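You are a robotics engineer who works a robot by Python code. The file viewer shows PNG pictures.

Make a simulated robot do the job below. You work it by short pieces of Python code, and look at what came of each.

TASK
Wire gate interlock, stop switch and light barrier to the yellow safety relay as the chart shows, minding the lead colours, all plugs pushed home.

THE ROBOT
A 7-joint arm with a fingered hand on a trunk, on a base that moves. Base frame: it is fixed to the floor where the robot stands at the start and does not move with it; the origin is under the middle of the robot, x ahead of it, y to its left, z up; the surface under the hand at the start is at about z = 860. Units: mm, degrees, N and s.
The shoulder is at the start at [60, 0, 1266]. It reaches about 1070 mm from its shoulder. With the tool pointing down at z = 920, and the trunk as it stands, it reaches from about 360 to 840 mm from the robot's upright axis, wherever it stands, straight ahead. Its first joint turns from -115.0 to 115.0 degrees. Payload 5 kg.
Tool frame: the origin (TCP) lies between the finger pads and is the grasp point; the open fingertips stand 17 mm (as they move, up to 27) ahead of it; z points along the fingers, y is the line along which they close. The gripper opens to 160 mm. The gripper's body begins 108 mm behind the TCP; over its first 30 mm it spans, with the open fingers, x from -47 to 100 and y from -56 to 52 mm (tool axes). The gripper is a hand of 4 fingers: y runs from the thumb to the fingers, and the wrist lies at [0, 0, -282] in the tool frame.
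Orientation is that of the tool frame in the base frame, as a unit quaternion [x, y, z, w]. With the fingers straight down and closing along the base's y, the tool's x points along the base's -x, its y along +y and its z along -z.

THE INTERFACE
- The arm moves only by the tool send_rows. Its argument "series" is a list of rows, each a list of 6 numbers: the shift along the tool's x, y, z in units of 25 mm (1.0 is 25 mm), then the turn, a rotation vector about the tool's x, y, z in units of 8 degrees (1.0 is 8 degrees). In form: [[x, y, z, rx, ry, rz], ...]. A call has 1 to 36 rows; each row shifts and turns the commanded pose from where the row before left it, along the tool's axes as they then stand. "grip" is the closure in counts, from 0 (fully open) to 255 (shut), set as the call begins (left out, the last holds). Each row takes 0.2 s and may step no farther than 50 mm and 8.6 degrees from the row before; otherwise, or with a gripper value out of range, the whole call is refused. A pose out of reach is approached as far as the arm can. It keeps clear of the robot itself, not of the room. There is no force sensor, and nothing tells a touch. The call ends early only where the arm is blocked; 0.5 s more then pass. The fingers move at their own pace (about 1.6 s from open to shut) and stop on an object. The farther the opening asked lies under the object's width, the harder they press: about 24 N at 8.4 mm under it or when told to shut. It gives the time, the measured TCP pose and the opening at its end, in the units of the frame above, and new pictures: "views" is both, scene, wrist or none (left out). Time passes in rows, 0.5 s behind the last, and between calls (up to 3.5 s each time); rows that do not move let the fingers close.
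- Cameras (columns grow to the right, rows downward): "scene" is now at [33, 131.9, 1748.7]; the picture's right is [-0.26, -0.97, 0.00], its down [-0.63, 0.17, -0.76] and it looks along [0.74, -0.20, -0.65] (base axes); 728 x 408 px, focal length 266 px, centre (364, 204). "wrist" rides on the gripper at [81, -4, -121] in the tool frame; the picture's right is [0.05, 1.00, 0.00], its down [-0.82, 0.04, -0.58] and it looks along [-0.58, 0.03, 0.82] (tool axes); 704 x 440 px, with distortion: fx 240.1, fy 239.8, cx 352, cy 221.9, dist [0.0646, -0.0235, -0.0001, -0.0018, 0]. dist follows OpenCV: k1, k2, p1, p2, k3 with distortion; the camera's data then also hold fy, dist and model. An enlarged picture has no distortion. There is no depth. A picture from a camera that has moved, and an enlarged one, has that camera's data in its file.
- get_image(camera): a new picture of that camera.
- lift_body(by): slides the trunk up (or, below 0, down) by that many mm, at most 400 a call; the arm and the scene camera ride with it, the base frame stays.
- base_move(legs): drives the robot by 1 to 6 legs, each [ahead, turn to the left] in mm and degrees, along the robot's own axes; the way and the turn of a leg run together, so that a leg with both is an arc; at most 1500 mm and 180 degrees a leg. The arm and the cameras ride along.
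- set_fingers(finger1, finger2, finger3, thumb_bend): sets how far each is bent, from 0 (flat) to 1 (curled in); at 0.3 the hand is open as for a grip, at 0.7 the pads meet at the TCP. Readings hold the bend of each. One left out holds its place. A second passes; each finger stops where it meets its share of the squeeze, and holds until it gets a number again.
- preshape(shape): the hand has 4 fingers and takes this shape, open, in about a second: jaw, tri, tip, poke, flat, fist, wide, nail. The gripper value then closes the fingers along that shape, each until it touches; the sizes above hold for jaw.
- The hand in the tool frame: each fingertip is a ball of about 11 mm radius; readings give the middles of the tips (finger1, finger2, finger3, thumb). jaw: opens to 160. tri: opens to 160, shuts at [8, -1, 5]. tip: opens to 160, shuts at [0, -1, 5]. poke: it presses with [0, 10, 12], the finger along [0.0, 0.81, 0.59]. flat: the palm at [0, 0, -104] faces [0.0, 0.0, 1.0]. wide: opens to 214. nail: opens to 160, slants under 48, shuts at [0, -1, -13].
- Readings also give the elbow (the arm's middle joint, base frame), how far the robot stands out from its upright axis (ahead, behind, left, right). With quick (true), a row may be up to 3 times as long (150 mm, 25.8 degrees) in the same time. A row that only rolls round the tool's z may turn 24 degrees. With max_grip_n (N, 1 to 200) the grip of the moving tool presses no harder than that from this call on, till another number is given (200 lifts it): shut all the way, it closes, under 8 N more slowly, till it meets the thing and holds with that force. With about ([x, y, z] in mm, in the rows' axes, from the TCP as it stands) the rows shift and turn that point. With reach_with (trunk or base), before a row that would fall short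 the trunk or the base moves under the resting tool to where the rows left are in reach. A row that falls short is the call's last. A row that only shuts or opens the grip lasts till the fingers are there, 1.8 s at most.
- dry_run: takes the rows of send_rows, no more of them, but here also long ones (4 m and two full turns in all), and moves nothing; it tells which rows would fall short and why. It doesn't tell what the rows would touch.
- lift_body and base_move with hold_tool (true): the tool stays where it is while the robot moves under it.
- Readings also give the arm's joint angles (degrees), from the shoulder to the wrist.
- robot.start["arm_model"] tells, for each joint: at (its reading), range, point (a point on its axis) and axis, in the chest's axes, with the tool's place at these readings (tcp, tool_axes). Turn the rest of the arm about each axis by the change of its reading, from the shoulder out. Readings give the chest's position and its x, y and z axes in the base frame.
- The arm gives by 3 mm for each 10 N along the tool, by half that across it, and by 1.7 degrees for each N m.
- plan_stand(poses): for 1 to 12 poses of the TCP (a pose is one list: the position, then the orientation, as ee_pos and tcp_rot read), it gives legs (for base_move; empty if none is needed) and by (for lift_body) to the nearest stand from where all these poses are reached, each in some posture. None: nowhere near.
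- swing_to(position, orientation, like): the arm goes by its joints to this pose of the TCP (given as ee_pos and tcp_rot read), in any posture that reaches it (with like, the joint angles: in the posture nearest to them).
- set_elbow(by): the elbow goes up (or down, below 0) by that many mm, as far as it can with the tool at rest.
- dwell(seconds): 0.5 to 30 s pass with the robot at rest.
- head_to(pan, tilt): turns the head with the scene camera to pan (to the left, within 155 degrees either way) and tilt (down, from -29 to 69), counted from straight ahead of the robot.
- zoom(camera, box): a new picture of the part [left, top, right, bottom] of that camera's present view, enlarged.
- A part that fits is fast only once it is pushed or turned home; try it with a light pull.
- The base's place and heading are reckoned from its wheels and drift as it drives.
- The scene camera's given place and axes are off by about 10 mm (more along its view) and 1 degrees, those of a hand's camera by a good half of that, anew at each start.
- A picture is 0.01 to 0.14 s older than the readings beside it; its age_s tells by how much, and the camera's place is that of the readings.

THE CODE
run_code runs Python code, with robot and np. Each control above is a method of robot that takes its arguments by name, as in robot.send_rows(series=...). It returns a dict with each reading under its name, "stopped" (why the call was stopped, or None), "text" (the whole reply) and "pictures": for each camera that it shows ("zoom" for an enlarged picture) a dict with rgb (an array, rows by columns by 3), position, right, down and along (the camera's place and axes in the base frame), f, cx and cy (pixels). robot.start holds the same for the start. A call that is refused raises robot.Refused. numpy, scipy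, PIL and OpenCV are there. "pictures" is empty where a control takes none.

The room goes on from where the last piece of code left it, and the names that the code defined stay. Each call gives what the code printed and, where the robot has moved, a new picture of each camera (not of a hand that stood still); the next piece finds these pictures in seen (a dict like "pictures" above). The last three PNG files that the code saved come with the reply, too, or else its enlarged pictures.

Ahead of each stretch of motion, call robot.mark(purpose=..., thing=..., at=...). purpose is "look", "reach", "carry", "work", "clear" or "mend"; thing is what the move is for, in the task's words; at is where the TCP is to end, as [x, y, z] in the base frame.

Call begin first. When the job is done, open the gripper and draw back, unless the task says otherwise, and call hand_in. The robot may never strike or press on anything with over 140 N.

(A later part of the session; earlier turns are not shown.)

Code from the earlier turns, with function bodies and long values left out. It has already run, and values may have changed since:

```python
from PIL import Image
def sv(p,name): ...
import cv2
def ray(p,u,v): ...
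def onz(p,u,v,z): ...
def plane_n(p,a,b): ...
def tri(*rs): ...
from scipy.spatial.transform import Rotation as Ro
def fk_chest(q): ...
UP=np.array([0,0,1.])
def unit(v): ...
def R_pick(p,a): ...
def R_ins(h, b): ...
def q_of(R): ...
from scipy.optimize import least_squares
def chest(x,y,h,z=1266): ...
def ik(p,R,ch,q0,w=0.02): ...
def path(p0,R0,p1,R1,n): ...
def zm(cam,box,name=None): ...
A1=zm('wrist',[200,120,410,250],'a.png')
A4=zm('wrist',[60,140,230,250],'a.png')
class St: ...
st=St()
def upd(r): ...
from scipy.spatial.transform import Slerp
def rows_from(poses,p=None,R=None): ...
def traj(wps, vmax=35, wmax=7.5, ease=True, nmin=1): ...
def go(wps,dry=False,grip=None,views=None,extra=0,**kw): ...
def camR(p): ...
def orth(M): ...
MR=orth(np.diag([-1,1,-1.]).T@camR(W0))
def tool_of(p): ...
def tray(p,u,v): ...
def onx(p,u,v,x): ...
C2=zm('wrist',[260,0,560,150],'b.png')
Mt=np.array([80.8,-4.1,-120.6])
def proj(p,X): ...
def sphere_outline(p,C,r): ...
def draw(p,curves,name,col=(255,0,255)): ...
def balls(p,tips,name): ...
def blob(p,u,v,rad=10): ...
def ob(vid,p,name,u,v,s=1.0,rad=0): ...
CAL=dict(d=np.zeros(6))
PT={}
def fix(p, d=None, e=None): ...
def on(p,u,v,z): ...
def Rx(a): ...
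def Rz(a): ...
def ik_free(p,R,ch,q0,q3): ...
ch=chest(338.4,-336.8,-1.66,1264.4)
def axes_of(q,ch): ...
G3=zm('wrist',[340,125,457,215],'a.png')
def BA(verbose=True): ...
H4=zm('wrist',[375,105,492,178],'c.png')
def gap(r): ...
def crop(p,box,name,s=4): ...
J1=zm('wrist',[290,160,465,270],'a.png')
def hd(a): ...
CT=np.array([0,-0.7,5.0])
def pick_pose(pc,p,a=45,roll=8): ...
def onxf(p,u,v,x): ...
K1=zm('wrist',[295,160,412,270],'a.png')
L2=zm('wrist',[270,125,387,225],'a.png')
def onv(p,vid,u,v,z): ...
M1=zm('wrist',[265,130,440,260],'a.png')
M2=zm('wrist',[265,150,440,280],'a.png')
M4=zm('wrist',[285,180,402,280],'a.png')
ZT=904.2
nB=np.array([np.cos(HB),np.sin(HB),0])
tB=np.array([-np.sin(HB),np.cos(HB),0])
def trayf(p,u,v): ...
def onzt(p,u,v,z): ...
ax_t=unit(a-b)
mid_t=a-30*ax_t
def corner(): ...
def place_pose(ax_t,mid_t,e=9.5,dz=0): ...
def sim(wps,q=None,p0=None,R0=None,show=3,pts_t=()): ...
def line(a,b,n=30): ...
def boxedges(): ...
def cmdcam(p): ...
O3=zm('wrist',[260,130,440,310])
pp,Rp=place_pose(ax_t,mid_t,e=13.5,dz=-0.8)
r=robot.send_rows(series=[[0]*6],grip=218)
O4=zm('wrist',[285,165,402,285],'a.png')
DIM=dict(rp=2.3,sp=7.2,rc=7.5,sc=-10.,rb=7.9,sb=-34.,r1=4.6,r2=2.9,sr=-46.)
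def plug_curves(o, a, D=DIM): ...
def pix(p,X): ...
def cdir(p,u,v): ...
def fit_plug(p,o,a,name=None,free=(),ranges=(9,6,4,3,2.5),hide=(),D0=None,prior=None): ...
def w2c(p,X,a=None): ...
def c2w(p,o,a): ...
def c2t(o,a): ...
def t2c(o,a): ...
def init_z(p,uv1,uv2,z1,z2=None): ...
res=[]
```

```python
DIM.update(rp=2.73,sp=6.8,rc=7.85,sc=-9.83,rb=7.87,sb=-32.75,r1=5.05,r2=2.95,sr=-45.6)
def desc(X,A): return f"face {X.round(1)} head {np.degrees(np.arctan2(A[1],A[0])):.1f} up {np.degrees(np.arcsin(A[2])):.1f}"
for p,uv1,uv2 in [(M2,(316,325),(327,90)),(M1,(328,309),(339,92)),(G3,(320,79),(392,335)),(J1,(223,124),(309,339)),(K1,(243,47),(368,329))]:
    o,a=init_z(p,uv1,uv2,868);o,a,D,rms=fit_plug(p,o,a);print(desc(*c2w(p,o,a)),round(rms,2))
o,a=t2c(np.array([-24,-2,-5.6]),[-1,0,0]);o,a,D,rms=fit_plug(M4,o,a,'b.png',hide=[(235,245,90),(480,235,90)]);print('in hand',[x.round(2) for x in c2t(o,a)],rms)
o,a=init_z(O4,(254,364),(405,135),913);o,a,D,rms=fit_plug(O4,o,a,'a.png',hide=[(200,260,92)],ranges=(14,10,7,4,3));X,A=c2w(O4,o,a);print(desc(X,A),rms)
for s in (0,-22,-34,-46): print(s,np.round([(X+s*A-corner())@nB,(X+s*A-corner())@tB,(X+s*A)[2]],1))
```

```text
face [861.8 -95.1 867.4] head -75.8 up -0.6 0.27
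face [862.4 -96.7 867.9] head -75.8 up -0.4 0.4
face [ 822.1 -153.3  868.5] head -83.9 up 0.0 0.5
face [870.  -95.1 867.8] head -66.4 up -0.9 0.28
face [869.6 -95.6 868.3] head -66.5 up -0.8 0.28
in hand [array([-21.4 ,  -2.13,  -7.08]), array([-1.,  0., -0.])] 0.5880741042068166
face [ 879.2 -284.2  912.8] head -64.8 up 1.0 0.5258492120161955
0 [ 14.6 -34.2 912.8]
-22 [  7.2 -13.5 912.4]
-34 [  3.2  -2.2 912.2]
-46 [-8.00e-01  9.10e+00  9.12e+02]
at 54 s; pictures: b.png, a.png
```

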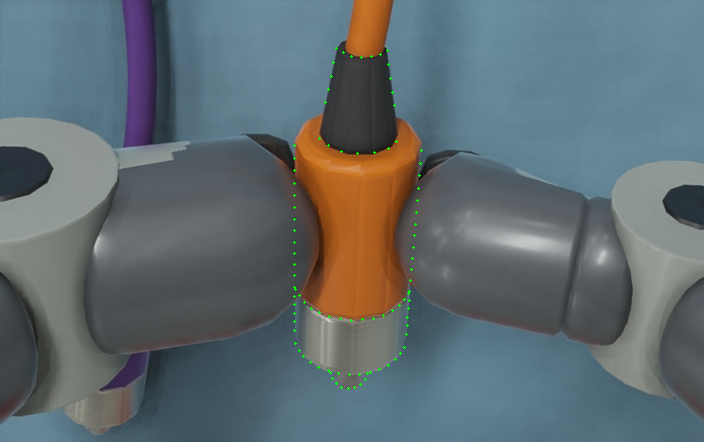

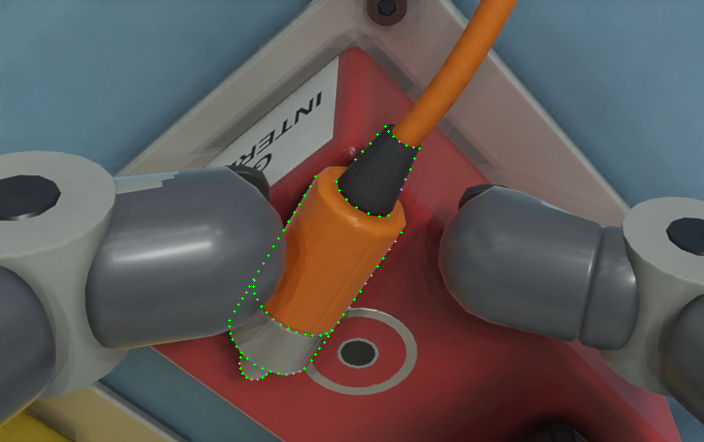

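```python
ot,at=c2t(o,a)
for t in (r['fingertips'][1],r['fingertips'][3]):
    d=np.array(t)-ot;print('tip to axis',np.linalg.norm(d-(d@at)*at).round(1),'s',(d@at).round(1))
pcs=corner()+20*nB-15*tB+[0,0,11.5]
for h in (-65,-75,-84):
    pg,Rg=pick_pose(pcs,hd(h),68,3.4)
    print(h)
    q3=sim([(st.cp+[0,60,90],R_pick(hd(215),15)),(pg+[0,30,50],R_pick(hd(h),55)),(pg,Rg)],pts_t=[[30,124,-14],[-30,124,-14]],show=6)
```

```text
tip to axis 24.8 s -38.5
tip to axis 19.8 s -17.7
-65
0 [ -0.  41.  13. 114. -27.  32. -37.] 0.0 wrist [ 876. -253. 1194.] elbow [ 683. -336. 1529.] [[919.0, -135.0, 926.0], [968.0, -169.0, 925.0]]
6 [  2.  41.  25. 105. -38.  58. -79.] 0.0 wrist [ 916. -191. 1257.] elbow [ 678. -342. 1534.] [[829.0, -88.0, 993.0], [888.0, -81.0, 983.0]]
12 [  -5.   45.   26.   97.  -54.   77. -113.] 0.0 wrist [ 927. -112. 1258.] elbow [ 694. -302. 1514.] [[764.0, -132.0, 1010.0], [803.0, -91.0, 989.0]]
18 [ -22.   49.   18.   99.  -77.   85. -130.] 0.0 wrist [ 861.  -23. 1194.] elbow [ 690. -219. 1492.] [[751.0, -220.0, 1001.0], [757.0, -175.0, 961.0]]
24 [ -36.   62.    7.  103.  -97.   90. -132.] 0.0 wrist [ 784.  -16. 1045.] elbow [ 693. -132. 1412.] [[766.0, -301.0, 964.0], [756.0, -278.0, 910.0]]
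25 [ -37.   65.    5.  101.  -98.   92. -132.] 0.0 wrist [ 785.  -17. 1023.] elbow [ 696. -124. 1393.] [[765.0, -305.0, 953.0], [756.0, -284.0, 898.0]]
-75
0 [ -0.  41.  13. 114. -27.  32. -37.] 0.0 wrist [ 876. -253. 1194.] elbow [ 683. -336. 1529.] [[919.0, -135.0, 926.0], [968.0, -169.0, 925.0]]
6 [  2.  41.  25. 105. -38.  58. -79.] 0.0 wrist [ 916. -192. 1257.] elbow [ 678. -342. 1535.] [[830.0, -88.0, 993.0], [889.0, -81.0, 983.0]]
12 [  -5.   45.   26.   96.  -54.   78. -113.] 0.0 wrist [ 931. -112. 1257.] elbow [ 696. -302. 1512.] [[766.0, -130.0, 1011.0], [805.0, -90.0, 989.0]]
18 [ -22.   51.   17.   96.  -77.   90. -132.] 0.0 wrist [ 878.  -18. 1185.] elbow [ 698. -212. 1478.] [[752.0, -215.0, 1002.0], [760.0, -173.0, 961.0]]
24 [ -35.   67.    5.   92.  -92.   98. -138.] 0.0 wrist [ 830.   -4. 1023.] elbow [ 706. -130. 1377.] [[760.0, -284.0, 953.0], [754.0, -262.0, 898.0]]
-84
0 [ -0.  41.  13. 114. -27.  32. -36.] 0.0 wrist [ 876. -253. 1195.] elbow [ 683. -336. 1529.] [[919.0, -135.0, 926.0], [968.0, -169.0, 926.0]]
6 [  2.  41.  25. 105. -38.  58. -79.] 0.0 wrist [ 916. -191. 1258.] elbow [ 678. -342. 1535.] [[830.0, -87.0, 993.0], [889.0, -81.0, 984.0]]
12 [  -6.   46.   26.   95.  -54.   79. -113.] 0.0 wrist [ 935. -112. 1255.] elbow [ 699. -301. 1509.] [[767.0, -129.0, 1012.0], [806.0, -90.0, 989.0]]
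18 [ -23.   54.   16.   92.  -77.   94. -136.] 0.0 wrist [ 893.  -13. 1172.] elbow [ 705. -204. 1462.] [[755.0, -213.0, 1003.0], [762.0, -172.0, 959.0]]
23 [ -34.   70.    5.   85.  -88.  104. -143.] 0.0 wrist [8.710e+02 1.000e+00 1.023e+03] elbow [ 716. -135. 1360.] [[759.0, -264.0, 953.0], [756.0, -242.0, 898.0]]
at 54 s; pictures: none, as the robot has not moved
```

```python
W11=seen['wrist']
def gb(x): return np.round([(x-PT['G'])@nB,(x-PT['G'])@tB,x[2]],1)
for a1,w in [((569,321),(387,361)),((608,319),(415,349))]:
    x,e=tri(ray(fix(A1),*a1),ray(fix(W11),*w));print('key top',gb(x),e)
for a1,w in [((553,322),(381,336)),((619,318),(426,320))]:
    x,e=tri(ray(fix(A1),*a1),ray(fix(W11),*w));print('head',gb(x),e)
r=robot.send_rows(series=[[0]*6],grip=255,max_grip_n=5);upd(r);print(r['time_s'],r['ee_pos'],r['bend'],r['fingertips'],r['gripper_width'],gap(r))
O6=zm('wrist',[285,180,402,280])
o,a=t2c(np.array([-24,-2,-6.]),[-1,-.15,0]);o,a,D,rms=fit_plug(O6,o,a,'a.png',hide=[(235,245,90),(480,235,90)],ranges=(30,20,14,9,6,4,3));print('in hand',[x.round(2) for x in c2t(o,a)],rms)
```

```text
key top [ 51.9 -10.5 947.6] [0.4, 0.4]
key top [ 52.3  10.7 947.2] [0.5, 0.5]
head [ 65.9 -20.1 922.7] [2.7, 2.7]
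head [ 65.6  18.5 925.1] [1.6, 1.6]
54.8 [872.0, -257.8, 906.7] [0.11, 0.73, 0.11, 0.58] [[30.6, 113.8, -5.5], [-0.3, 13.8, -11.9], [-30.1, 113.7, -5.7], [0.1, -19.5, -15.4]] 11.7 33.5
in hand [array([ -1.05,  -3.08, -31.61]), array([-0.96, -0.14,  0.23])] 0.466811638624744
at 55 s; pictures: scene, wrist, a.png
```

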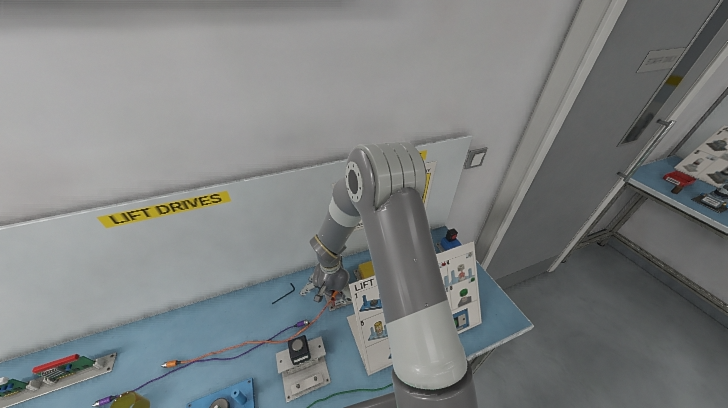

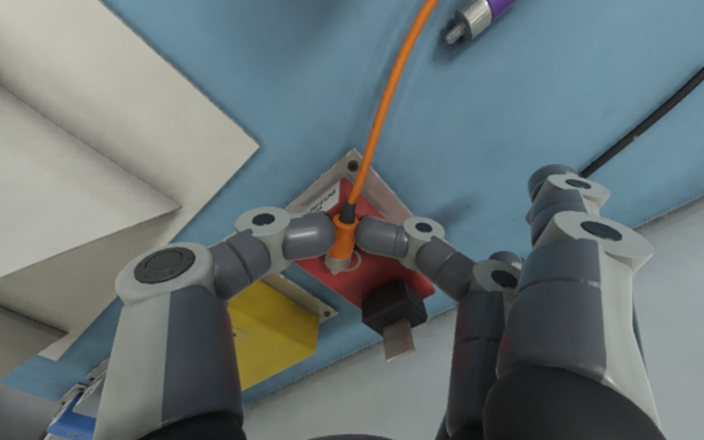

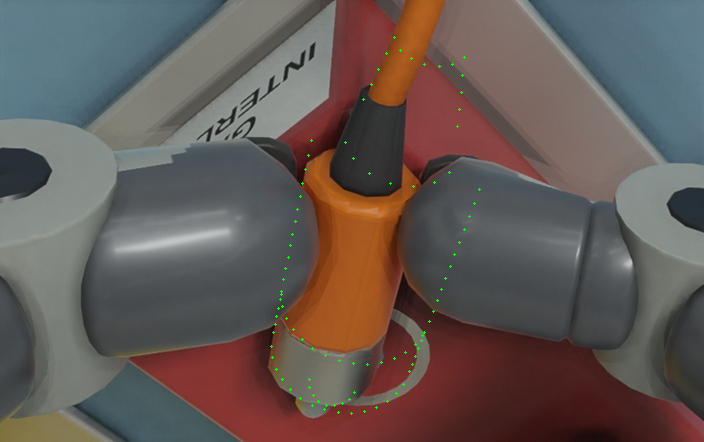

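```python
def init_t(p,uv1,uv2,z):
    A=onzt(p,*uv1,z);B=onzt(p,*uv2,z);a=unit(A-B);return t2c(A-DIM['sp']*a,a)
o,a=init_t(O6,(313,403),(387,94),-6.5);o,a,D,rms=fit_plug(O6,o,a,'b.png',hide=[(235,245,90),(480,235,90)]);ot,at=c2t(o,a);print('in hand',ot.round(1),at.round(2),rms)
def place_pose(ot,at,head,n,t,dz=0):
    yaw=np.degrees(np.arctan2(at[1],-at[0]))
    R=R_pick(hd(head+180),0)@Rz(yaw);mid=ot-22*at
    p=corner()+n*nB-t*tB-R@mid;p[2]=905.9+dz;return p,R
pp,Rp=place_pose(ot,at,-72,21,18);print(pp,np.degrees(np.arctan2(*(Rp@at)[[1,0]])))
Rh=Slerp([0,1],Ro.from_matrix([st.cR,Rp]))
r=go([(st.cp*.8+pp*.2+[0,0,5],Rh(.2).as_matrix()),(pp+[0,0,4],Rp),(pp,Rp)],vmax=8,wmax=6);print(gap(r))
r=robot.send_rows(series=[[0]*6],grip=212);upd(r);print(r['time_s'],r['ee_pos'],r['bend'],r['fingertips'],r['gripper_width'],gap(r))
O7=zm('wrist',[285,165,402,285],'a.png');print(tool_of(O7)[0]-st.cp)
```

```text
in hand [-28.7  -6.1  -6. ] [-0.99 -0.15 -0.04] 0.628717837735081
[ 883.44292291 -259.87034346  905.9       ] -72.00000000000001
t 56.9 pos [ 885.3 -261.1  907.5] err [ 1.9 -1.2  1.6] rot err [ 0.13 -0.22  0.02] q [ -4.7  41.7   7.1 112.9 -18.4  30.  -16. ] 
 bend [0.22, 0.73, 0.21, 0.58] tips [[30.5, 100.4, 2.3], [-0.1, 14.3, -12.2], [-30.2, 102.1, 1.6], [-0.5, -17.7, -15.0]] w 9.8 elbow [685.6, -320.1, 1524.0]
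32.1
58.5 [886.4, -259.8, 904.0] [0.04, 0.69, 0.01, 0.53] [[29.8, 121.8, -11.0], [-0.2, 23.9, -11.1], [-30.4, 124.4, -13.6], [0.2, -27.0, -13.0]] 26.6 50.9
[ 0.54937944 -0.79043169 -0.23060856]
at 59 s; pictures: scene, wrist, b.png, a.png
```

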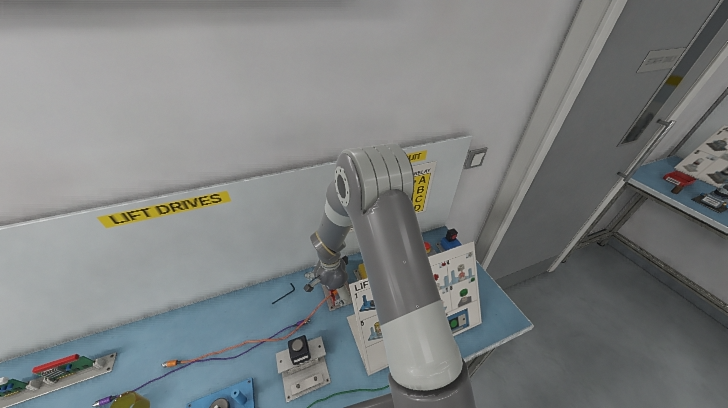

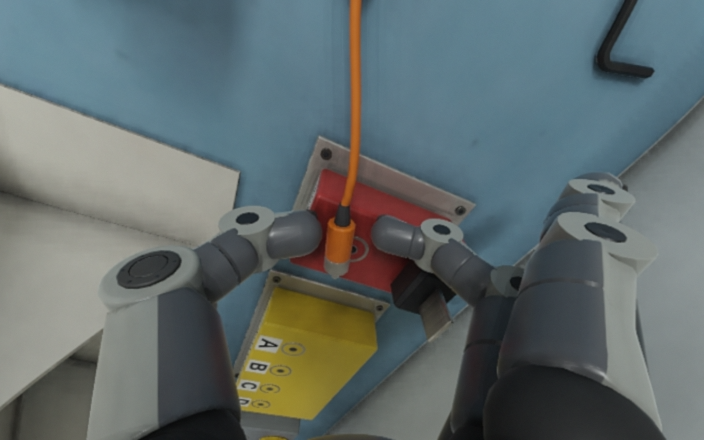

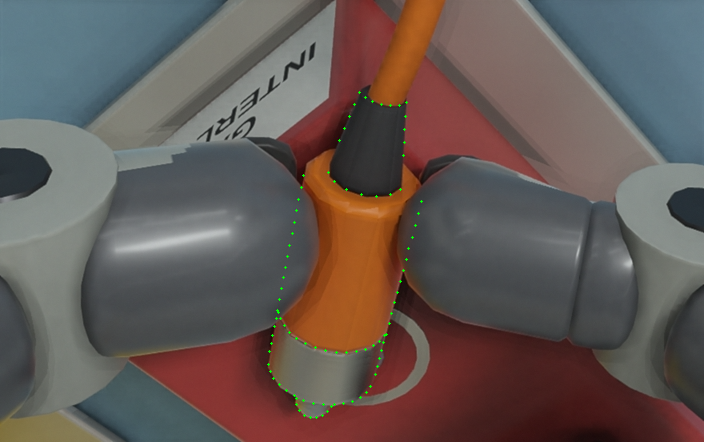

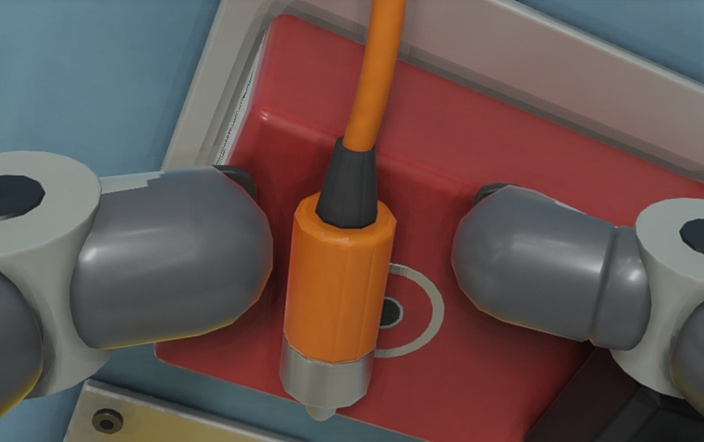

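```python
o,a=init_z(O7,(320,408),(360,143),912.3);o,a,D,rms=fit_plug(O7,o,a);X,A=c2w(O7,o,a);print(desc(X,A),rms,gb(X-23*A))
robot.mark(purpose='reach',thing='orange lead plug on the gate box',at=[float(x) for x in X-23*A+[0,0,3]])
r=go([(st.cp+[0,0,25],st.cR),(st.cp+[3,20,85],st.cR)],vmax=25)
r=robot.preshape(shape='tip');upd(r)
pcs=X-24*A;pcs[2]=ZT+11.6;ph=unit([A[0],A[1],0])
pg,Rg=pick_pose(pcs,ph,68,3.4)
wps=[([897,-195,1025],R_pick(hd(210),20)),(pg-22*ph+[0,0,42],Rg)]
sim(wps,pts_t=[[30,124,-14],[-30,124,-14]],show=2)
go(wps,dry=True);
```

```text
face [ 891.6 -290.   914.6] head -68.0 up 3.5 0.4872418503932935 [-14.5  11.5 913.2]
t 60.2 pos [ 884.4 -240.5  993.4] err [-2.  -0.6  2.5] rot err [ 0.13 -0.22  0.02] q [ -5.3  31.6   9.3 113.4 -19.   41.  -18.8] 
 bend [0.01, 0.69, 0.01, 0.53] tips [[29.6, 124.4, -14.5], [-0.2, 23.9, -11.1], [-30.4, 124.4, -13.6], [0.1, -25.8, -14.2]] w 26.6 elbow [634.3, -316.6, 1573.0]
0 [ -5.  33.  10. 112. -20.  43. -23.] 0.0 wrist [ 892. -237. 1276.] elbow [ 640. -319. 1569.] [[980.0, -148.0, 1007.0], [1010.0, -200.0, 1006.0]]
2 [ -2.  34.  14. 107. -23.  51. -37.] 0.0 wrist [ 912. -227. 1286.] elbow [ 648. -326. 1563.] [[960.0, -116.0, 1015.0], [1002.0, -159.0, 1012.0]]
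4 [ -1.  36.  18. 103. -27.  58. -52.] 0.0 wrist [ 931. -214. 1292.] elbow [ 658. -330. 1554.] [[935.0, -93.0, 1022.0], [985.0, -124.0, 1015.0]]
6 [ -0.  39.  20.  99. -31.  65. -66.] 0.0 wrist [ 948. -200. 1295.] elbow [ 669. -331. 1543.] [[906.0, -78.0, 1028.0], [963.0, -97.0, 1018.0]]
8 [ -0.  41.  22.  95. -35.  72. -80.] 0.0 wrist [ 962. -185. 1296.] elbow [ 680. -329. 1532.] [[876.0, -74.0, 1034.0], [935.0, -78.0, 1020.0]]
10 [ -1.  43.  24.  92. -40.  78. -93.] 0.0 wrist [ 973. -168. 1294.] elbow [ 690. -326. 1521.] [[848.0, -79.0, 1040.0], [904.0, -69.0, 1023.0]]
12 [  -2.   45.   25.   89.  -45.   83. -107.] 0.0 wrist [ 979. -152. 1291.] elbow [ 698. -320. 1512.] [[822.0, -93.0, 1047.0], [873.0, -69.0, 1027.0]]
14 [  -7.   48.   23.   86.  -53.   90. -116.] 0.0 wrist [ 980. -111. 1279.] elbow [ 706. -293. 1498.] [[802.0, -111.0, 1042.0], [846.0, -78.0, 1017.0]]
16 [ -14.   50.   20.   84.  -62.   97. -124.] 0.0 wrist [ 969.  -64. 1255.] elbow [ 709. -257. 1483.] [[785.0, -133.0, 1033.0], [820.0, -96.0, 1001.0]]
18 [ -20.   53.   17.   84.  -70.  100. -131.] 0.0 wrist [ 945.  -26. 1223.] elbow [ 708. -224. 1470.] [[771.0, -161.0, 1024.0], [796.0, -122.0, 985.0]]
20 [ -25.   55.   14.   87.  -77.  101. -135.] 0.0 wrist [ 911.    0. 1183.] elbow [ 704. -194. 1457.] [[761.0, -193.0, 1015.0], [776.0, -156.0, 970.0]]
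22 [ -30.   57.   11.   92.  -84.  100. -137.] 0.0 wrist [ 868.   14. 1138.] elbow [ 697. -167. 1445.] [[755.0, -227.0, 1007.0], [760.0, -195.0, 956.0]]
24 [ -35.   59.    9.   97.  -92.   98. -137.] 0.0 wrist [ 819.   12. 1091.] elbow [ 690. -142. 1431.] [[754.0, -262.0, 999.0], [750.0, -237.0, 945.0]]
26 [ -37.   60.    7.  101.  -96.   97. -137.] 0.0 wrist [ 790.    5. 1065.] elbow [ 686. -129. 1422.] [[755.0, -281.0, 995.0], [747.0, -261.0, 940.0]]
27 every row is in reach
fingertips at the last pose, as now bent (base frame): [[754.0, -281.0, 996.0], [791.0, -278.0, 959.0], [747.0, -260.0, 940.0], [958.0, -220.0, 956.0]]
at 61 s; pictures: scene, wrist
```

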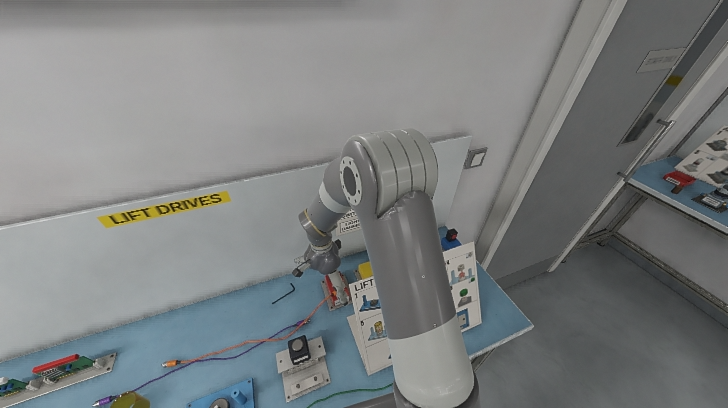

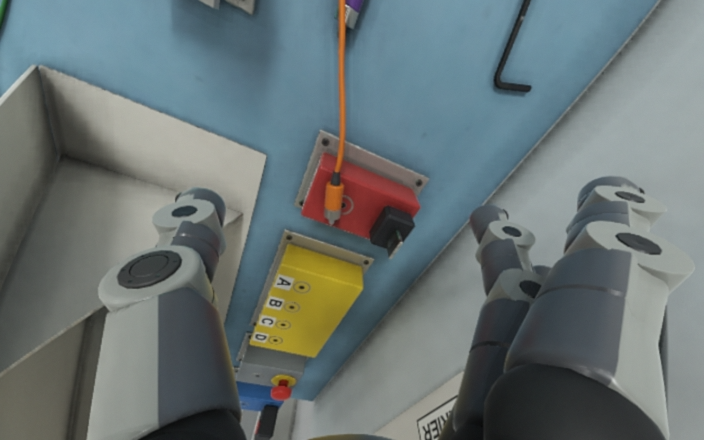

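```python
wps=[([885,-205,1010],R_pick(hd(195),4)),([885,-205,1012],R_pick(hd(262),30)),(pg-22*ph+[0,0,42],Rg)]
sim(wps,pts_t=[[30,124,-14],[-30,124,-14]],show=3)
r=go(wps,grip=208,wmax=8.2)
P1=zm('wrist',[280,140,420,260],'a.png');print(tool_of(P1)[0]-st.cp)
```

```text
0 [ -5.  32.  10. 112. -20.  42. -22.] 0.0 wrist [ 887. -238. 1274.] elbow [ 638. -318. 1570.] [[979.0, -149.0, 1006.0], [1009.0, -201.0, 1006.0]]
3 [ -2.  33.  16. 111. -24.  45. -40.] 0.0 wrist [ 892. -225. 1281.] elbow [ 641. -328. 1568.] [[940.0, -108.0, 1013.0], [987.0, -146.0, 1011.0]]
6 [  1.  34.  21. 109. -29.  49. -58.] 0.0 wrist [ 897. -213. 1287.] elbow [ 645. -336. 1565.] [[894.0, -85.0, 1019.0], [951.0, -103.0, 1016.0]]
9 [  4.  35.  25. 108. -33.  52. -77.] 0.0 wrist [ 902. -203. 1290.] elbow [ 651. -345. 1560.] [[847.0, -84.0, 1024.0], [907.0, -80.0, 1020.0]]
12 [  3.  38.  27. 104. -41.  60. -95.] 0.0 wrist [ 914. -181. 1290.] elbow [ 663. -341. 1549.] [[808.0, -103.0, 1024.0], [862.0, -79.0, 1016.0]]
15 [  -2.   41.   26.  100.  -50.   71. -111.] 0.0 wrist [ 925. -139. 1282.] elbow [ 678. -317. 1534.] [[779.0, -134.0, 1024.0], [821.0, -94.0, 1008.0]]
18 [  -8.   43.   25.   97.  -59.   79. -127.] 0.0 wrist [ 921.  -97. 1270.] elbow [ 686. -291. 1522.] [[762.0, -172.0, 1030.0], [787.0, -123.0, 1006.0]]
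21 [ -14.   45.   23.   97.  -68.   84. -139.] 0.0 wrist [ 899.  -55. 1249.] elbow [ 687. -259. 1513.] [[759.0, -209.0, 1039.0], [765.0, -159.0, 1006.0]]
24 [ -27.   51.   15.   98.  -82.   91. -139.] 0.0 wrist [ 852.   -4. 1174.] elbow [ 687. -193. 1480.] [[757.0, -241.0, 1022.0], [754.0, -202.0, 976.0]]
27 [ -36.   59.    7.  101.  -94.   96. -137.] 0.0 wrist [ 797.    6. 1078.] elbow [ 685. -134. 1430.] [[755.0, -277.0, 998.0], [747.0, -254.0, 944.0]]
28 [ -38.   60.    6.  101.  -95.   97. -137.] 0.0 wrist [ 790.    5. 1065.] elbow [ 684. -127. 1422.] [[755.0, -281.0, 995.0], [747.0, -261.0, 940.0]]
t 66.7 pos [ 873.7 -243.5  960.4] err [ 1.5 -0.3  0.7] rot err [-0.08 -0.36 -0.05] q [ -36.5   60.3    7.7  100.9  -96.6   97.8 -136.6] 
 bend [0.02, 0.63, 0.02, 0.63] tips [[29.6, 124.4, -14.5], [-0.4, 25.6, 6.0], [-30.3, 123.8, -14.9], [-0.1, -27.5, 4.1]] w 29.9 elbow [689.9, -131.1, 1422.3]
[ 1.39367262  1.65256976 -0.25667946]
at 67 s; pictures: scene, wrist, a.png
```

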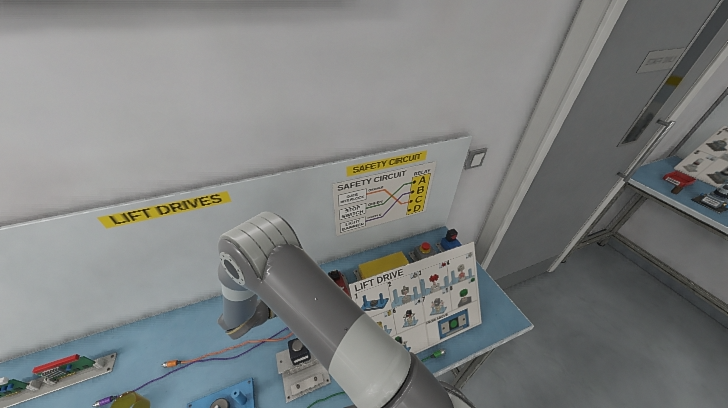

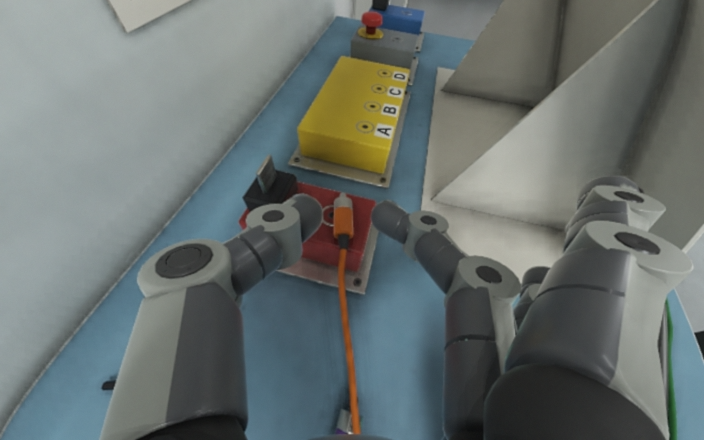

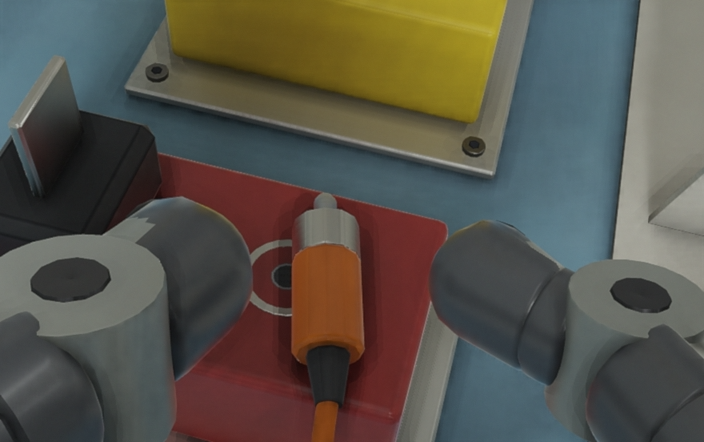

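```python
P2=zm('wrist',[335,62,435,140],'b.png')
P3=zm('wrist',[335,0,435,62],'c.png')
o,a=init_z(P1,(325,204),(329,398),912.3);o,a,D,rms=fit_plug(P1,o,a,'a.png');X,A=c2w(P1,o,a);print(desc(X,A),rms,gb(X-23*A))
```

```text
face [ 892.8 -286.5  915.4] head -67.9 up 2.4 0.2654005163568214 [-13.   14.8 914.4]
at 67 s; pictures: b.png, c.png, a.png
```

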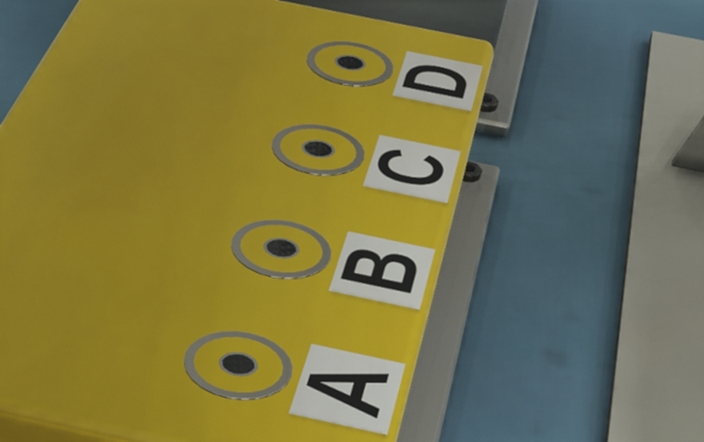

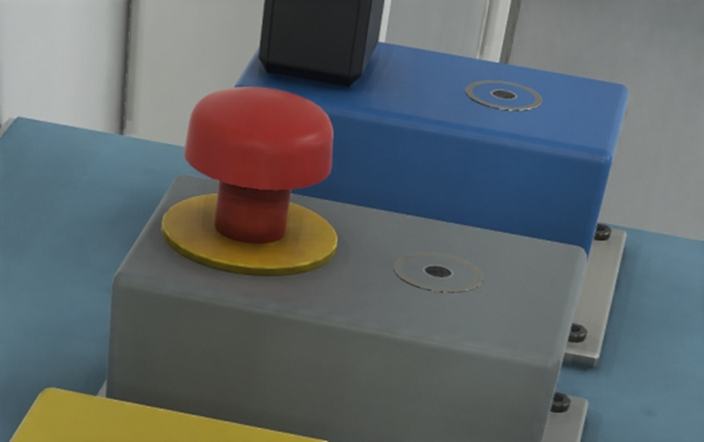

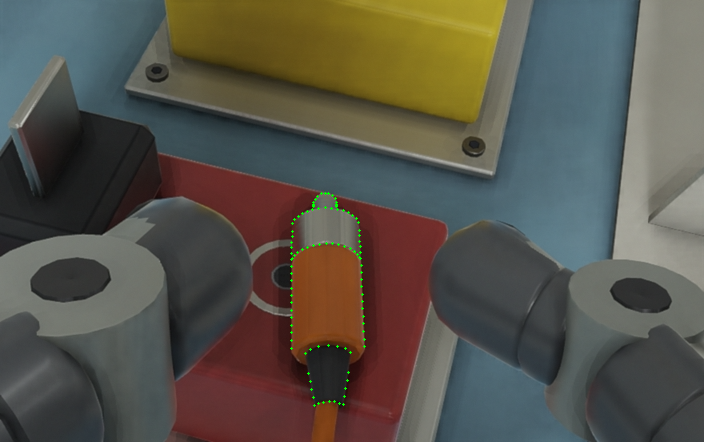

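```python
for k,uv in dict(A=(238,364),B=(281,248),C=(318,149),D=(350,62)).items(): ob(9,P2,k,*uv,.8,22)
ob(9,P3,'S',437,271,.8,18);ob(9,P3,'L',504,94,.8,14);ob(9,P1,'r1',474,144.5,1.2)
BA(['A','B','C','D','G','S','L'])
ot,at=c2t(o,a);Xc=st.cp+st.cR@ot;Ac=st.cR@at;print(Xc,Ac)
pcs=Xc-24*Ac;print(pcs);pcs[2]=914.3
pg,Rg=pick_pose(pcs,unit([Ac[0],Ac[1],0]),68,3.4)
r=go([(pg-6*ph+[0,0,16],Rg),(pg,Rg)],vmax=14)
Q1=zm('wrist',[295,160,412,270]);print(tool_of(Q1)[0]-st.cp)
ax0=np.array([np.sin(np.radians(22)),0,np.cos(np.radians(22))])
o,a=t2c(CT+24*ax0+[-2.5,0,1],ax0);o,a,D,rms=fit_plug(Q1,o,a,'a.png',ranges=(14,10,7,4,3));ot,at=c2t(o,a);print(ot.round(1),at.round(3),rms)
def rel(ot,at,r):
    f,t=np.array(r['fingertips'][1]),np.array(r['fingertips'][3]);c=(f+t)/2;d=c-ot;s=d@at;e=d-s*at
    return f"pinch s {s:.1f} off {e.round(1)} tilt {np.degrees(np.arctan2(at[0],at[2])):.1f} yaw {np.degrees(np.arcsin(at[1])):.1f}"
print(rel(ot,at,r))
```

```text
mount [ 1.79 -2.05  1.84  0.55  0.21 -0.17] +- [0.4  0.27 1.18 0.05 0.07 0.17] cost 19.4 n 73 stands [ 0.15 -0.26  0.01]
  A [ 912.  -411.8  903.3] [0.8 0.9 1.1] 0.4
  B [ 916.5 -455.6  903.3] [1.  1.  1.1] 0.5
  C [ 920.8 -499.4  903.3] [1.1 1.1 1.1] 0.3
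  D [ 925.2 -543.2  903.3] [1.2 1.2 1.1] 0.0
  G [ 898.7 -278.6  903.5] [0.5 0.7 1.1] 0.5
  L [ 950.6 -796.8  903. ] [2.1 2.4 1.4] 0.3
  S [ 937.7 -667.1  903.1] [1.6 1.7 1.3] 0.2
{6: [-0.28, 0.35, -0.08, 0.04, 0.01, -0.04], 7: [0.23, -0.12, -0.48, 0.04, 0.0, 0.06], 8: [0.1, 0.2, -0.07, 0.01, -0.02, -0.01], 9: [-0.1, -0.14, 0.25, -0.06, -0.0, 0.01]}
[ 891.20752894 -288.54472367  915.01610374] [ 0.37771312 -0.92511834  0.03858567]
[ 882.14241411 -266.34188347  914.09004774]
t 68.2 pos [ 881.  -260.5  919.9] err [1.  1.7 3.7] rot err [ 0.04 -0.63 -0.22] q [ -35.4   65.5    6.6   98.7  -97.6   94.8 -132.8] 
 bend [0.02, 0.63, 0.02, 0.62] tips [[29.6, 124.4, -14.5], [-0.4, 25.6, 6.0], [-30.3, 123.8, -14.9], [-0.2, -26.8, 4.5]] w 29.9 elbow [701.8, -131.2, 1388.7]
[-0.41276524  1.64115186  1.63324155]
[ 7.4 -3.7 30.1] [ 0.412 -0.059  0.909] 0.40064089803366143
pinch s -26.0 off [ 3.   1.6 -1.2] tilt 24.4 yaw -3.4
at 68 s; pictures: scene, wrist, a.png
```

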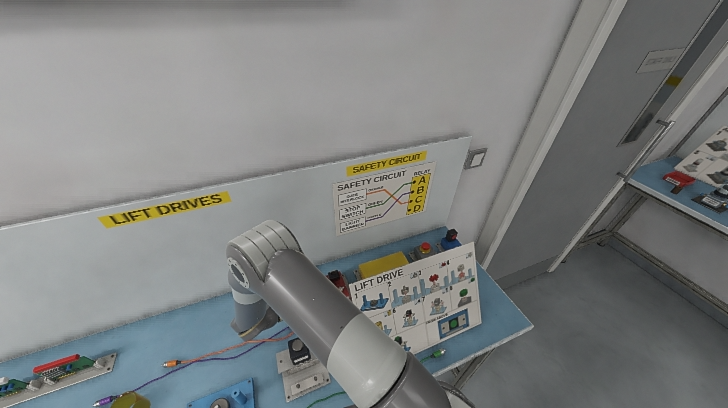

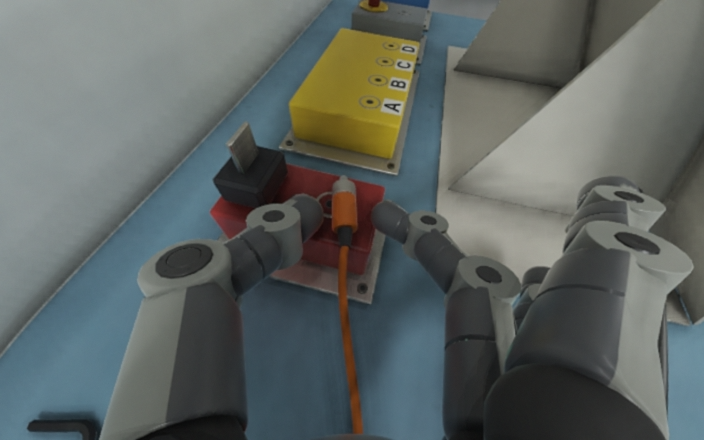

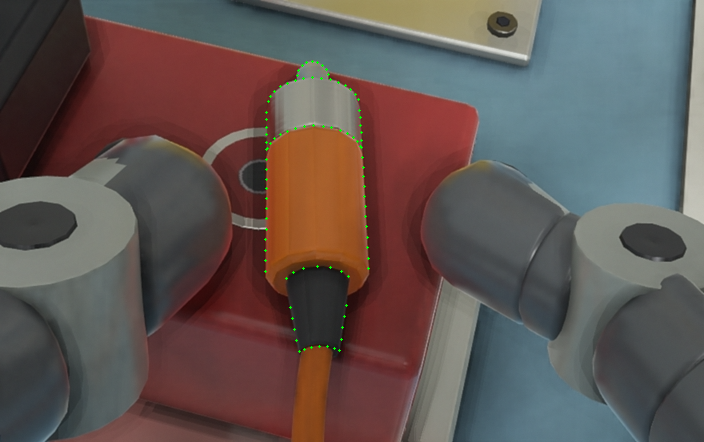

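```python
r=robot.send_rows(series=[[0]*6],grip=255,max_grip_n=18);upd(r);print(r['time_s'],r['ee_pos'],r['bend'],r['fingertips'],r['gripper_width'],gap(r))
def inhand(r,name='a.png',oa=None,ranges=(14,10,7,4,3)):
    Q=zm('wrist',[295,155,412,265]);o,a=oa if oa is not None else t2c(st.ot,st.at)
    hide=[]
    for t,rad in ((r['fingertips'][1],11.6),(r['fingertips'][3],13)):
        c,_=t2c(t,[0,0,1]);u,v=pix(Q,c[None])[0];hide.append((u,v,rad*Q['f']/c[2]))
    o,a,D,rms=fit_plug(Q,o,a,name,ranges=ranges,hide=hide);st.ot,st.at=c2t(o,a);st.Q=Q
    print('face',st.ot.round(2),'pin',(st.ot+DIM['sp']*st.at).round(2),rel(st.ot,st.at,r),'rms',round(rms,2))
st.ot,st.at=ot+[0,2,0],at
inhand(r,'b.png')
robot.mark(purpose='carry',thing='orange lead plug to relay socket C',at=[921,-499,960])
r=go([(st.cp+[0,0,12],st.cR),(st.cp+[0,8,45],st.cR)],vmax=15);print(gap(r))
inhand(r,'a.png')
```

```text
69.9 [881.8, -262.0, 919.2] [0.12, 0.69, 0.12, 0.67] [[29.9, 111.8, -5.1], [0.2, 12.6, 6.1], [-30.2, 113.9, -6.3], [-0.1, -20.0, 3.8]] 9.9 32.7
face [ 6.69 -4.94 28.85] pin [ 9.49 -5.51 35.02] pinch s -24.5 off [ 3.5 -0.8 -1.6] tilt 24.4 yaw -4.8 rms 0.45
t 71.6 pos [ 880.4 -254.2  962.1] err [ 0.4 -0.   0.9] rot err [ 0.04 -0.24 -0.09] q [ -35.4   59.8    7.3  101.7  -97.1   96.7 -136.3] 
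 bend [0.27, 0.69, 0.27, 0.67] tips [[30.2, 93.2, 4.2], [0.2, 12.6, 6.1], [-30.1, 93.9, 5.8], [-0.1, -20.0, 3.8]] w 9.5 elbow [690.7, -138.1, 1429.0]
32.7
face [ 6.72 -5.12 29.32] pin [ 9.6  -5.84 35.43] pinch s -24.9 off [ 3.9 -1.2 -2. ] tilt 25.2 yaw -6.1 rms 0.47
at 72 s; pictures: scene, wrist, b.png, a.png
```

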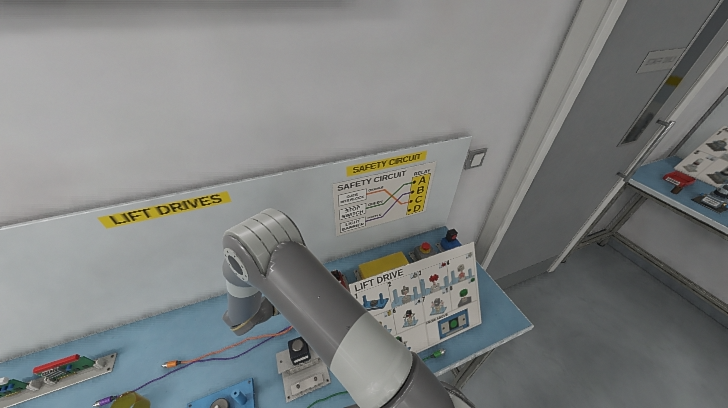

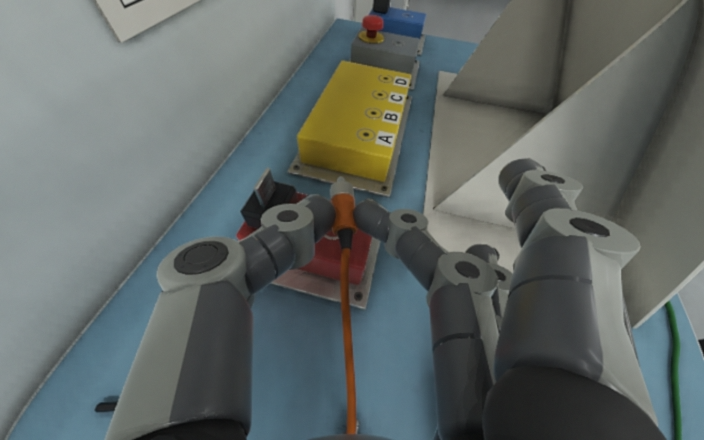

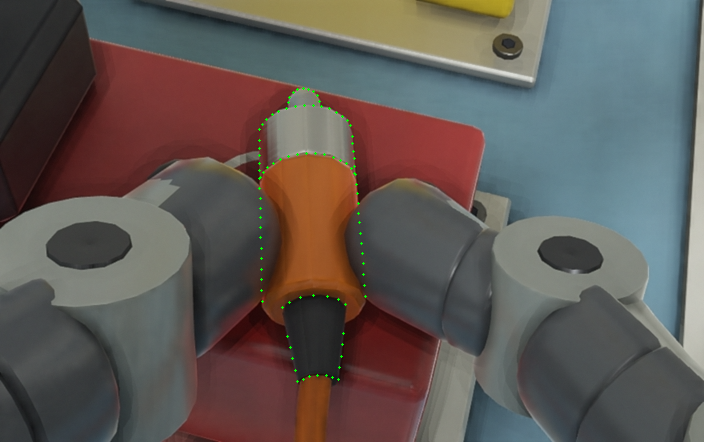

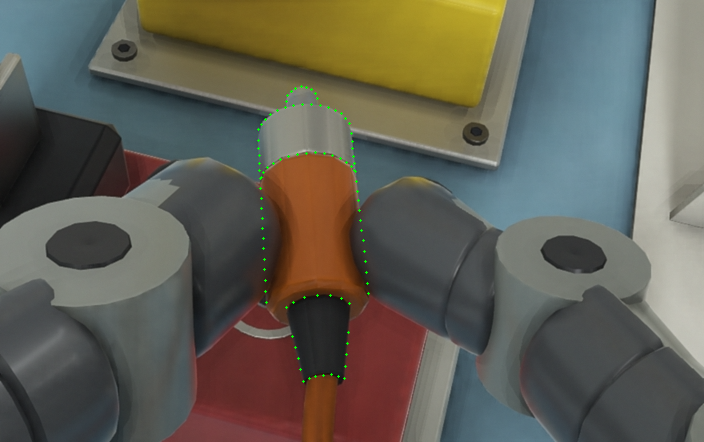

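```python
ZT=903.5
def R_up(at,head):
    # tool orientation with the plug upright, tip down, and the camera side toward this heading
    x=unit(np.array([1.,0,0])-at[0]*at);T=np.c_[x,np.cross(at,x),at];h=hd(head);Wd=np.c_[h,np.cross(-UP,h),-UP]
    return Wd@T.T
def pose_over(P,head,h):
    R=R_up(st.at,head);return np.array(P)+[0,0,h]-R@st.ot,R
for k in 'CBASLG':
    for head in (-84,-100,-115,-130):
        p,R=pose_over(PT[k],head,0);q=st.q
        for pp_,RR in path(st.cp,st.cR,p,R,5): q,e,pts=ik(pp_,RR,ch,q)
        print(k,head,q.round(),round(e,1),'wrist',pts[5].round(),'cam',(p+R@[90,-4,-115]).round(),'f1',(p+R@[30,94,5]).round())
```

```text
C -84 [  70.   78.   71.  106.  -90.   71. -169.] 109.0 wrist [ 890. -529. 1197.] cam [ 951. -633.  998.] f1 [ 830. -545.  926.]
C -100 [  74.   85.   76.  101.  -90.   78. -169.] 53.6 wrist [ 897. -581. 1195.] cam [ 913. -636.  998.] f1 [ 820. -519.  926.]
C -115 [  75.   84.   74.   96.  -81.   75. -169.] 0.1 wrist [ 896. -626. 1186.] cam [ 878. -630.  998.] f1 [ 819. -492.  926.]
C -130 [  68.   63.   53.  103.  -44.   45. -162.] 0.0 wrist [ 864. -615. 1186.] cam [ 845. -614.  998.] f1 [ 824. -466.  926.]
B -84 [  68.   80.   73.  107.  -90.   73. -169.] 89.7 wrist [ 896. -504. 1197.] cam [ 946. -589.  998.] f1 [ 825. -502.  926.]
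B -100 [  72.   86.   77.  101.  -90.   79. -169.] 33.4 wrist [ 904. -556. 1192.] cam [ 908. -593.  998.] f1 [ 816. -475.  926.]
B -115 [  67.   69.   59.  101.  -56.   56. -169.] 0.0 wrist [ 892. -582. 1186.] cam [ 873. -586.  998.] f1 [ 815. -448.  926.]
B -130 [  66.   61.   53.  108.  -45.   40. -155.] 0.0 wrist [ 860. -572. 1186.] cam [ 841. -570.  998.] f1 [ 820. -422.  926.]
A -84 [  66.   82.   75.  107.  -90.   75. -169.] 70.4 wrist [ 904. -479. 1196.] cam [ 942. -546.  998.] f1 [ 821. -458.  926.]
A -100 [  69.   88.   78.  102.  -90.   80. -169.] 13.3 wrist [ 912. -529. 1189.] cam [ 904. -549.  998.] f1 [ 812. -431.  926.]
A -115 [  61.   62.   53.  106.  -45.   47. -168.] 0.0 wrist [ 888. -538. 1186.] cam [ 869. -542.  998.] f1 [ 810. -404.  926.]
A -130 [  63.   60.   53.  112.  -47.   36. -147.] 0.0 wrist [ 856. -528. 1186.] cam [ 837. -526.  998.] f1 [ 816. -378.  926.]
S -84 [  74.   71.   63.  102.  -90.   61. -169.] 181.3 wrist [ 870. -620. 1189.] cam [ 968. -801.  998.] f1 [ 846. -713.  926.]
S -100 [  78.   80.   71.   95.  -90.   71. -169.] 130.0 wrist [ 876. -670. 1197.] cam [ 930. -804.  998.] f1 [ 837. -686.  926.]
S -115 [  80.   86.   76.   89.  -90.   77. -169.] 77.1 wrist [ 876. -717. 1197.] cam [ 894. -797.  998.] f1 [ 836. -660.  926.]
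S -130 [  81.   90.   80.   82.  -90.   82. -169.] 21.3 wrist [ 872. -761. 1190.] cam [ 862. -782.  998.] f1 [ 841. -633.  926.]
L -84 [  74.   68.   55.   95.  -90.   51. -169.] 234.4 wrist [ 858. -687. 1175.] cam [ 981. -931.  998.] f1 [ 859. -843.  926.]
L -100 [  79.   77.   66.   88.  -90.   64. -169.] 187.5 wrist [ 865. -735. 1192.] cam [ 943. -934.  998.] f1 [ 850. -816.  926.]
L -115 [  81.   83.   73.   81.  -90.   72. -169.] 137.1 wrist [ 864. -780. 1198.] cam [ 907. -927.  998.] f1 [ 849. -789.  926.]
L -130 [  81.   88.   78.   73.  -90.   78. -169.] 83.3 wrist [ 859. -823. 1196.] cam [ 875. -911.  998.] f1 [ 854. -763.  926.]
G -84 [  56.   88.   78.  104.  -90.   80. -169.] 13.3 wrist [ 932. -391. 1189.] cam [ 929. -412.  998.] f1 [ 807. -325.  926.]
G -100 [  48.   62.   55.  108.  -48.   46. -166.] 0.0 wrist [ 908. -407. 1187.] cam [ 891. -416.  998.] f1 [ 798. -298.  926.]
G -115 [  51.   60.   54.  115.  -49.   35. -145.] 0.0 wrist [ 874. -405. 1187.] cam [ 855. -409.  998.] f1 [ 797. -271.  926.]
G -130 [  49.   55.   51.  121.  -52.   22. -120.] 0.0 wrist [ 842. -395. 1187.] cam [ 823. -393.  998.] f1 [ 802. -245.  926.]
at 72 s; pictures: none, as the robot has not moved
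```

```python
p4,R4=pose_over(PT['C'],115,42)
wps=[([905,-250,1020],R_pick(hd(275),30)),([915,-285,1035],R_pick(hd(200),0)),([922,-440,1015],R4),(p4,R4)]
sim(wps,pts_t=[[30,94,5],[-30,94,5],[100,-4,-108]],show=3)
go(wps,dry=True,wmax=8.0);
```

```text
0 [ -33.   58.    9.  102.  -96.   95. -137.] 0.0 wrist [ 806.  -10. 1089.] elbow [ 691. -152. 1439.] [[799.0, -298.0, 994.0], [790.0, -274.0, 940.0], [872.0, -199.0, 1105.0]]
3 [ -19.   45.   18.  104.  -83.   83. -141.] 0.0 wrist [ 861.  -57. 1207.] elbow [ 683. -239. 1510.] [[810.0, -292.0, 1022.0], [803.0, -249.0, 980.0], [900.0, -246.0, 1153.0]]
6 [  -6.   40.   25.  103.  -69.   75. -143.] 0.0 wrist [ 902. -119. 1271.] elbow [ 674. -302. 1537.] [[812.0, -278.0, 1029.0], [813.0, -225.0, 1001.0], [906.0, -288.0, 1165.0]]
9 [  -0.   39.   26.  101.  -59.   72. -132.] 0.0 wrist [ 924. -159. 1293.] elbow [ 669. -328. 1543.] [[811.0, -249.0, 1026.0], [833.0, -197.0, 1006.0], [882.0, -307.0, 1164.0]]
12 [   6.   37.   27.  103.  -50.   65. -119.] 0.0 wrist [ 931. -210. 1308.] elbow [ 658. -355. 1554.] [[822.0, -226.0, 1026.0], [862.0, -183.0, 1014.0], [856.0, -319.0, 1158.0]]
15 [  13.   34.   28.  106.  -39.   56. -106.] 0.0 wrist [ 922. -265. 1316.] elbow [ 639. -381. 1567.] [[844.0, -210.0, 1028.0], [897.0, -182.0, 1025.0], [831.0, -324.0, 1148.0]]
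18 [ 13.  30.  24. 112. -33.  45. -86.] 0.0 wrist [ 896. -292. 1316.] elbow [ 618. -380. 1583.] [[875.0, -208.0, 1025.0], [934.0, -200.0, 1029.0], [810.0, -312.0, 1135.0]]
21 [  7.  26.  15. 117. -33.  34. -61.] 0.0 wrist [ 868. -304. 1309.] elbow [ 602. -360. 1595.] [[913.0, -229.0, 1018.0], [970.0, -243.0, 1030.0], [803.0, -300.0, 1119.0]]
24 [ -3.  25.   2. 121. -37.  26. -33.] 0.0 wrist [ 850. -319. 1295.] elbow [ 597. -334. 1599.] [[951.0, -275.0, 1013.0], [998.0, -307.0, 1032.0], [812.0, -299.0, 1100.0]]
27 [-15.  27. -15. 123. -41.  20.  -6.] 0.0 wrist [ 842. -338. 1277.] elbow [ 606. -299. 1591.] [[984.0, -343.0, 1009.0], [1015.0, -389.0, 1033.0], [837.0, -314.0, 1078.0]]
30 [-15.  34. -23. 122. -41.  11.   4.] 0.0 wrist [ 840. -389. 1237.] elbow [ 641. -296. 1565.] [[993.0, -416.0, 976.0], [1016.0, -465.0, 1002.0], [848.0, -367.0, 1038.0]]
31 [-14.  35. -23. 122. -41.   9.   4.] 0.0 wrist [ 840. -399. 1228.] elbow [ 649. -299. 1560.] [[992.0, -426.0, 968.0], [1015.0, -475.0, 993.0], [847.0, -377.0, 1029.0]]
30 every row is in reach
fingertips at the last pose, as now bent (base frame): [[992.0, -427.0, 969.0], [933.0, -489.0, 972.0], [1015.0, -476.0, 994.0], [903.0, -504.0, 970.0]]
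at 72 s; pictures: scene, wrist
```

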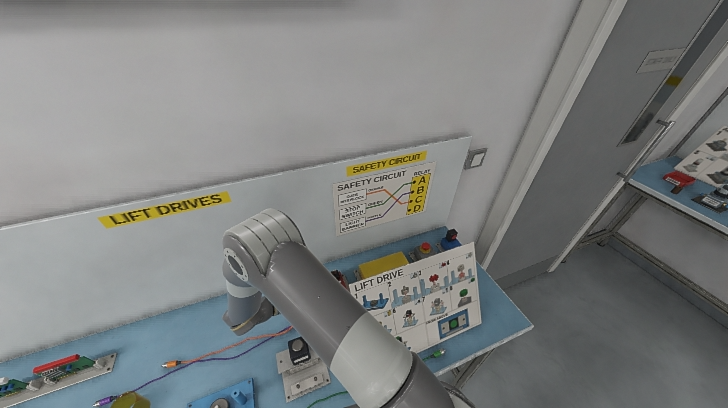

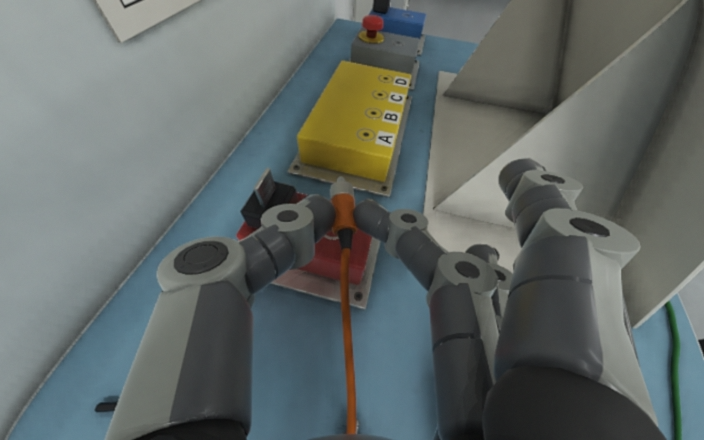

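```python
q=fix(C2);n_=np.cross(ray(q,637,332)[1],ray(q,703,40)[1]);o_,d_=ray(fix(A1),636,91);TL=o_+d_*((q['position']-o_)@n_)/(d_@n_);print('top left',TL)
print('top edge',on(A1,0,139,TL[2]),on(A4,0,131,TL[2]))
BL=on(C2,637,332,864);print('bottom left',BL)
Sx=seen['scene'];Zs=zm('scene',[330,200,500,350],'a.png')
```

```text
top left [ 769.10711134 -291.07024985 1124.54786053]
top edge [ 785.36474099 -450.61226685 1124.54786053] [ 799.70287864 -575.29750383 1124.54786053]
bottom left [ 620.65466498 -305.36289684  864.        ]
at 72 s; pictures: a.png
```

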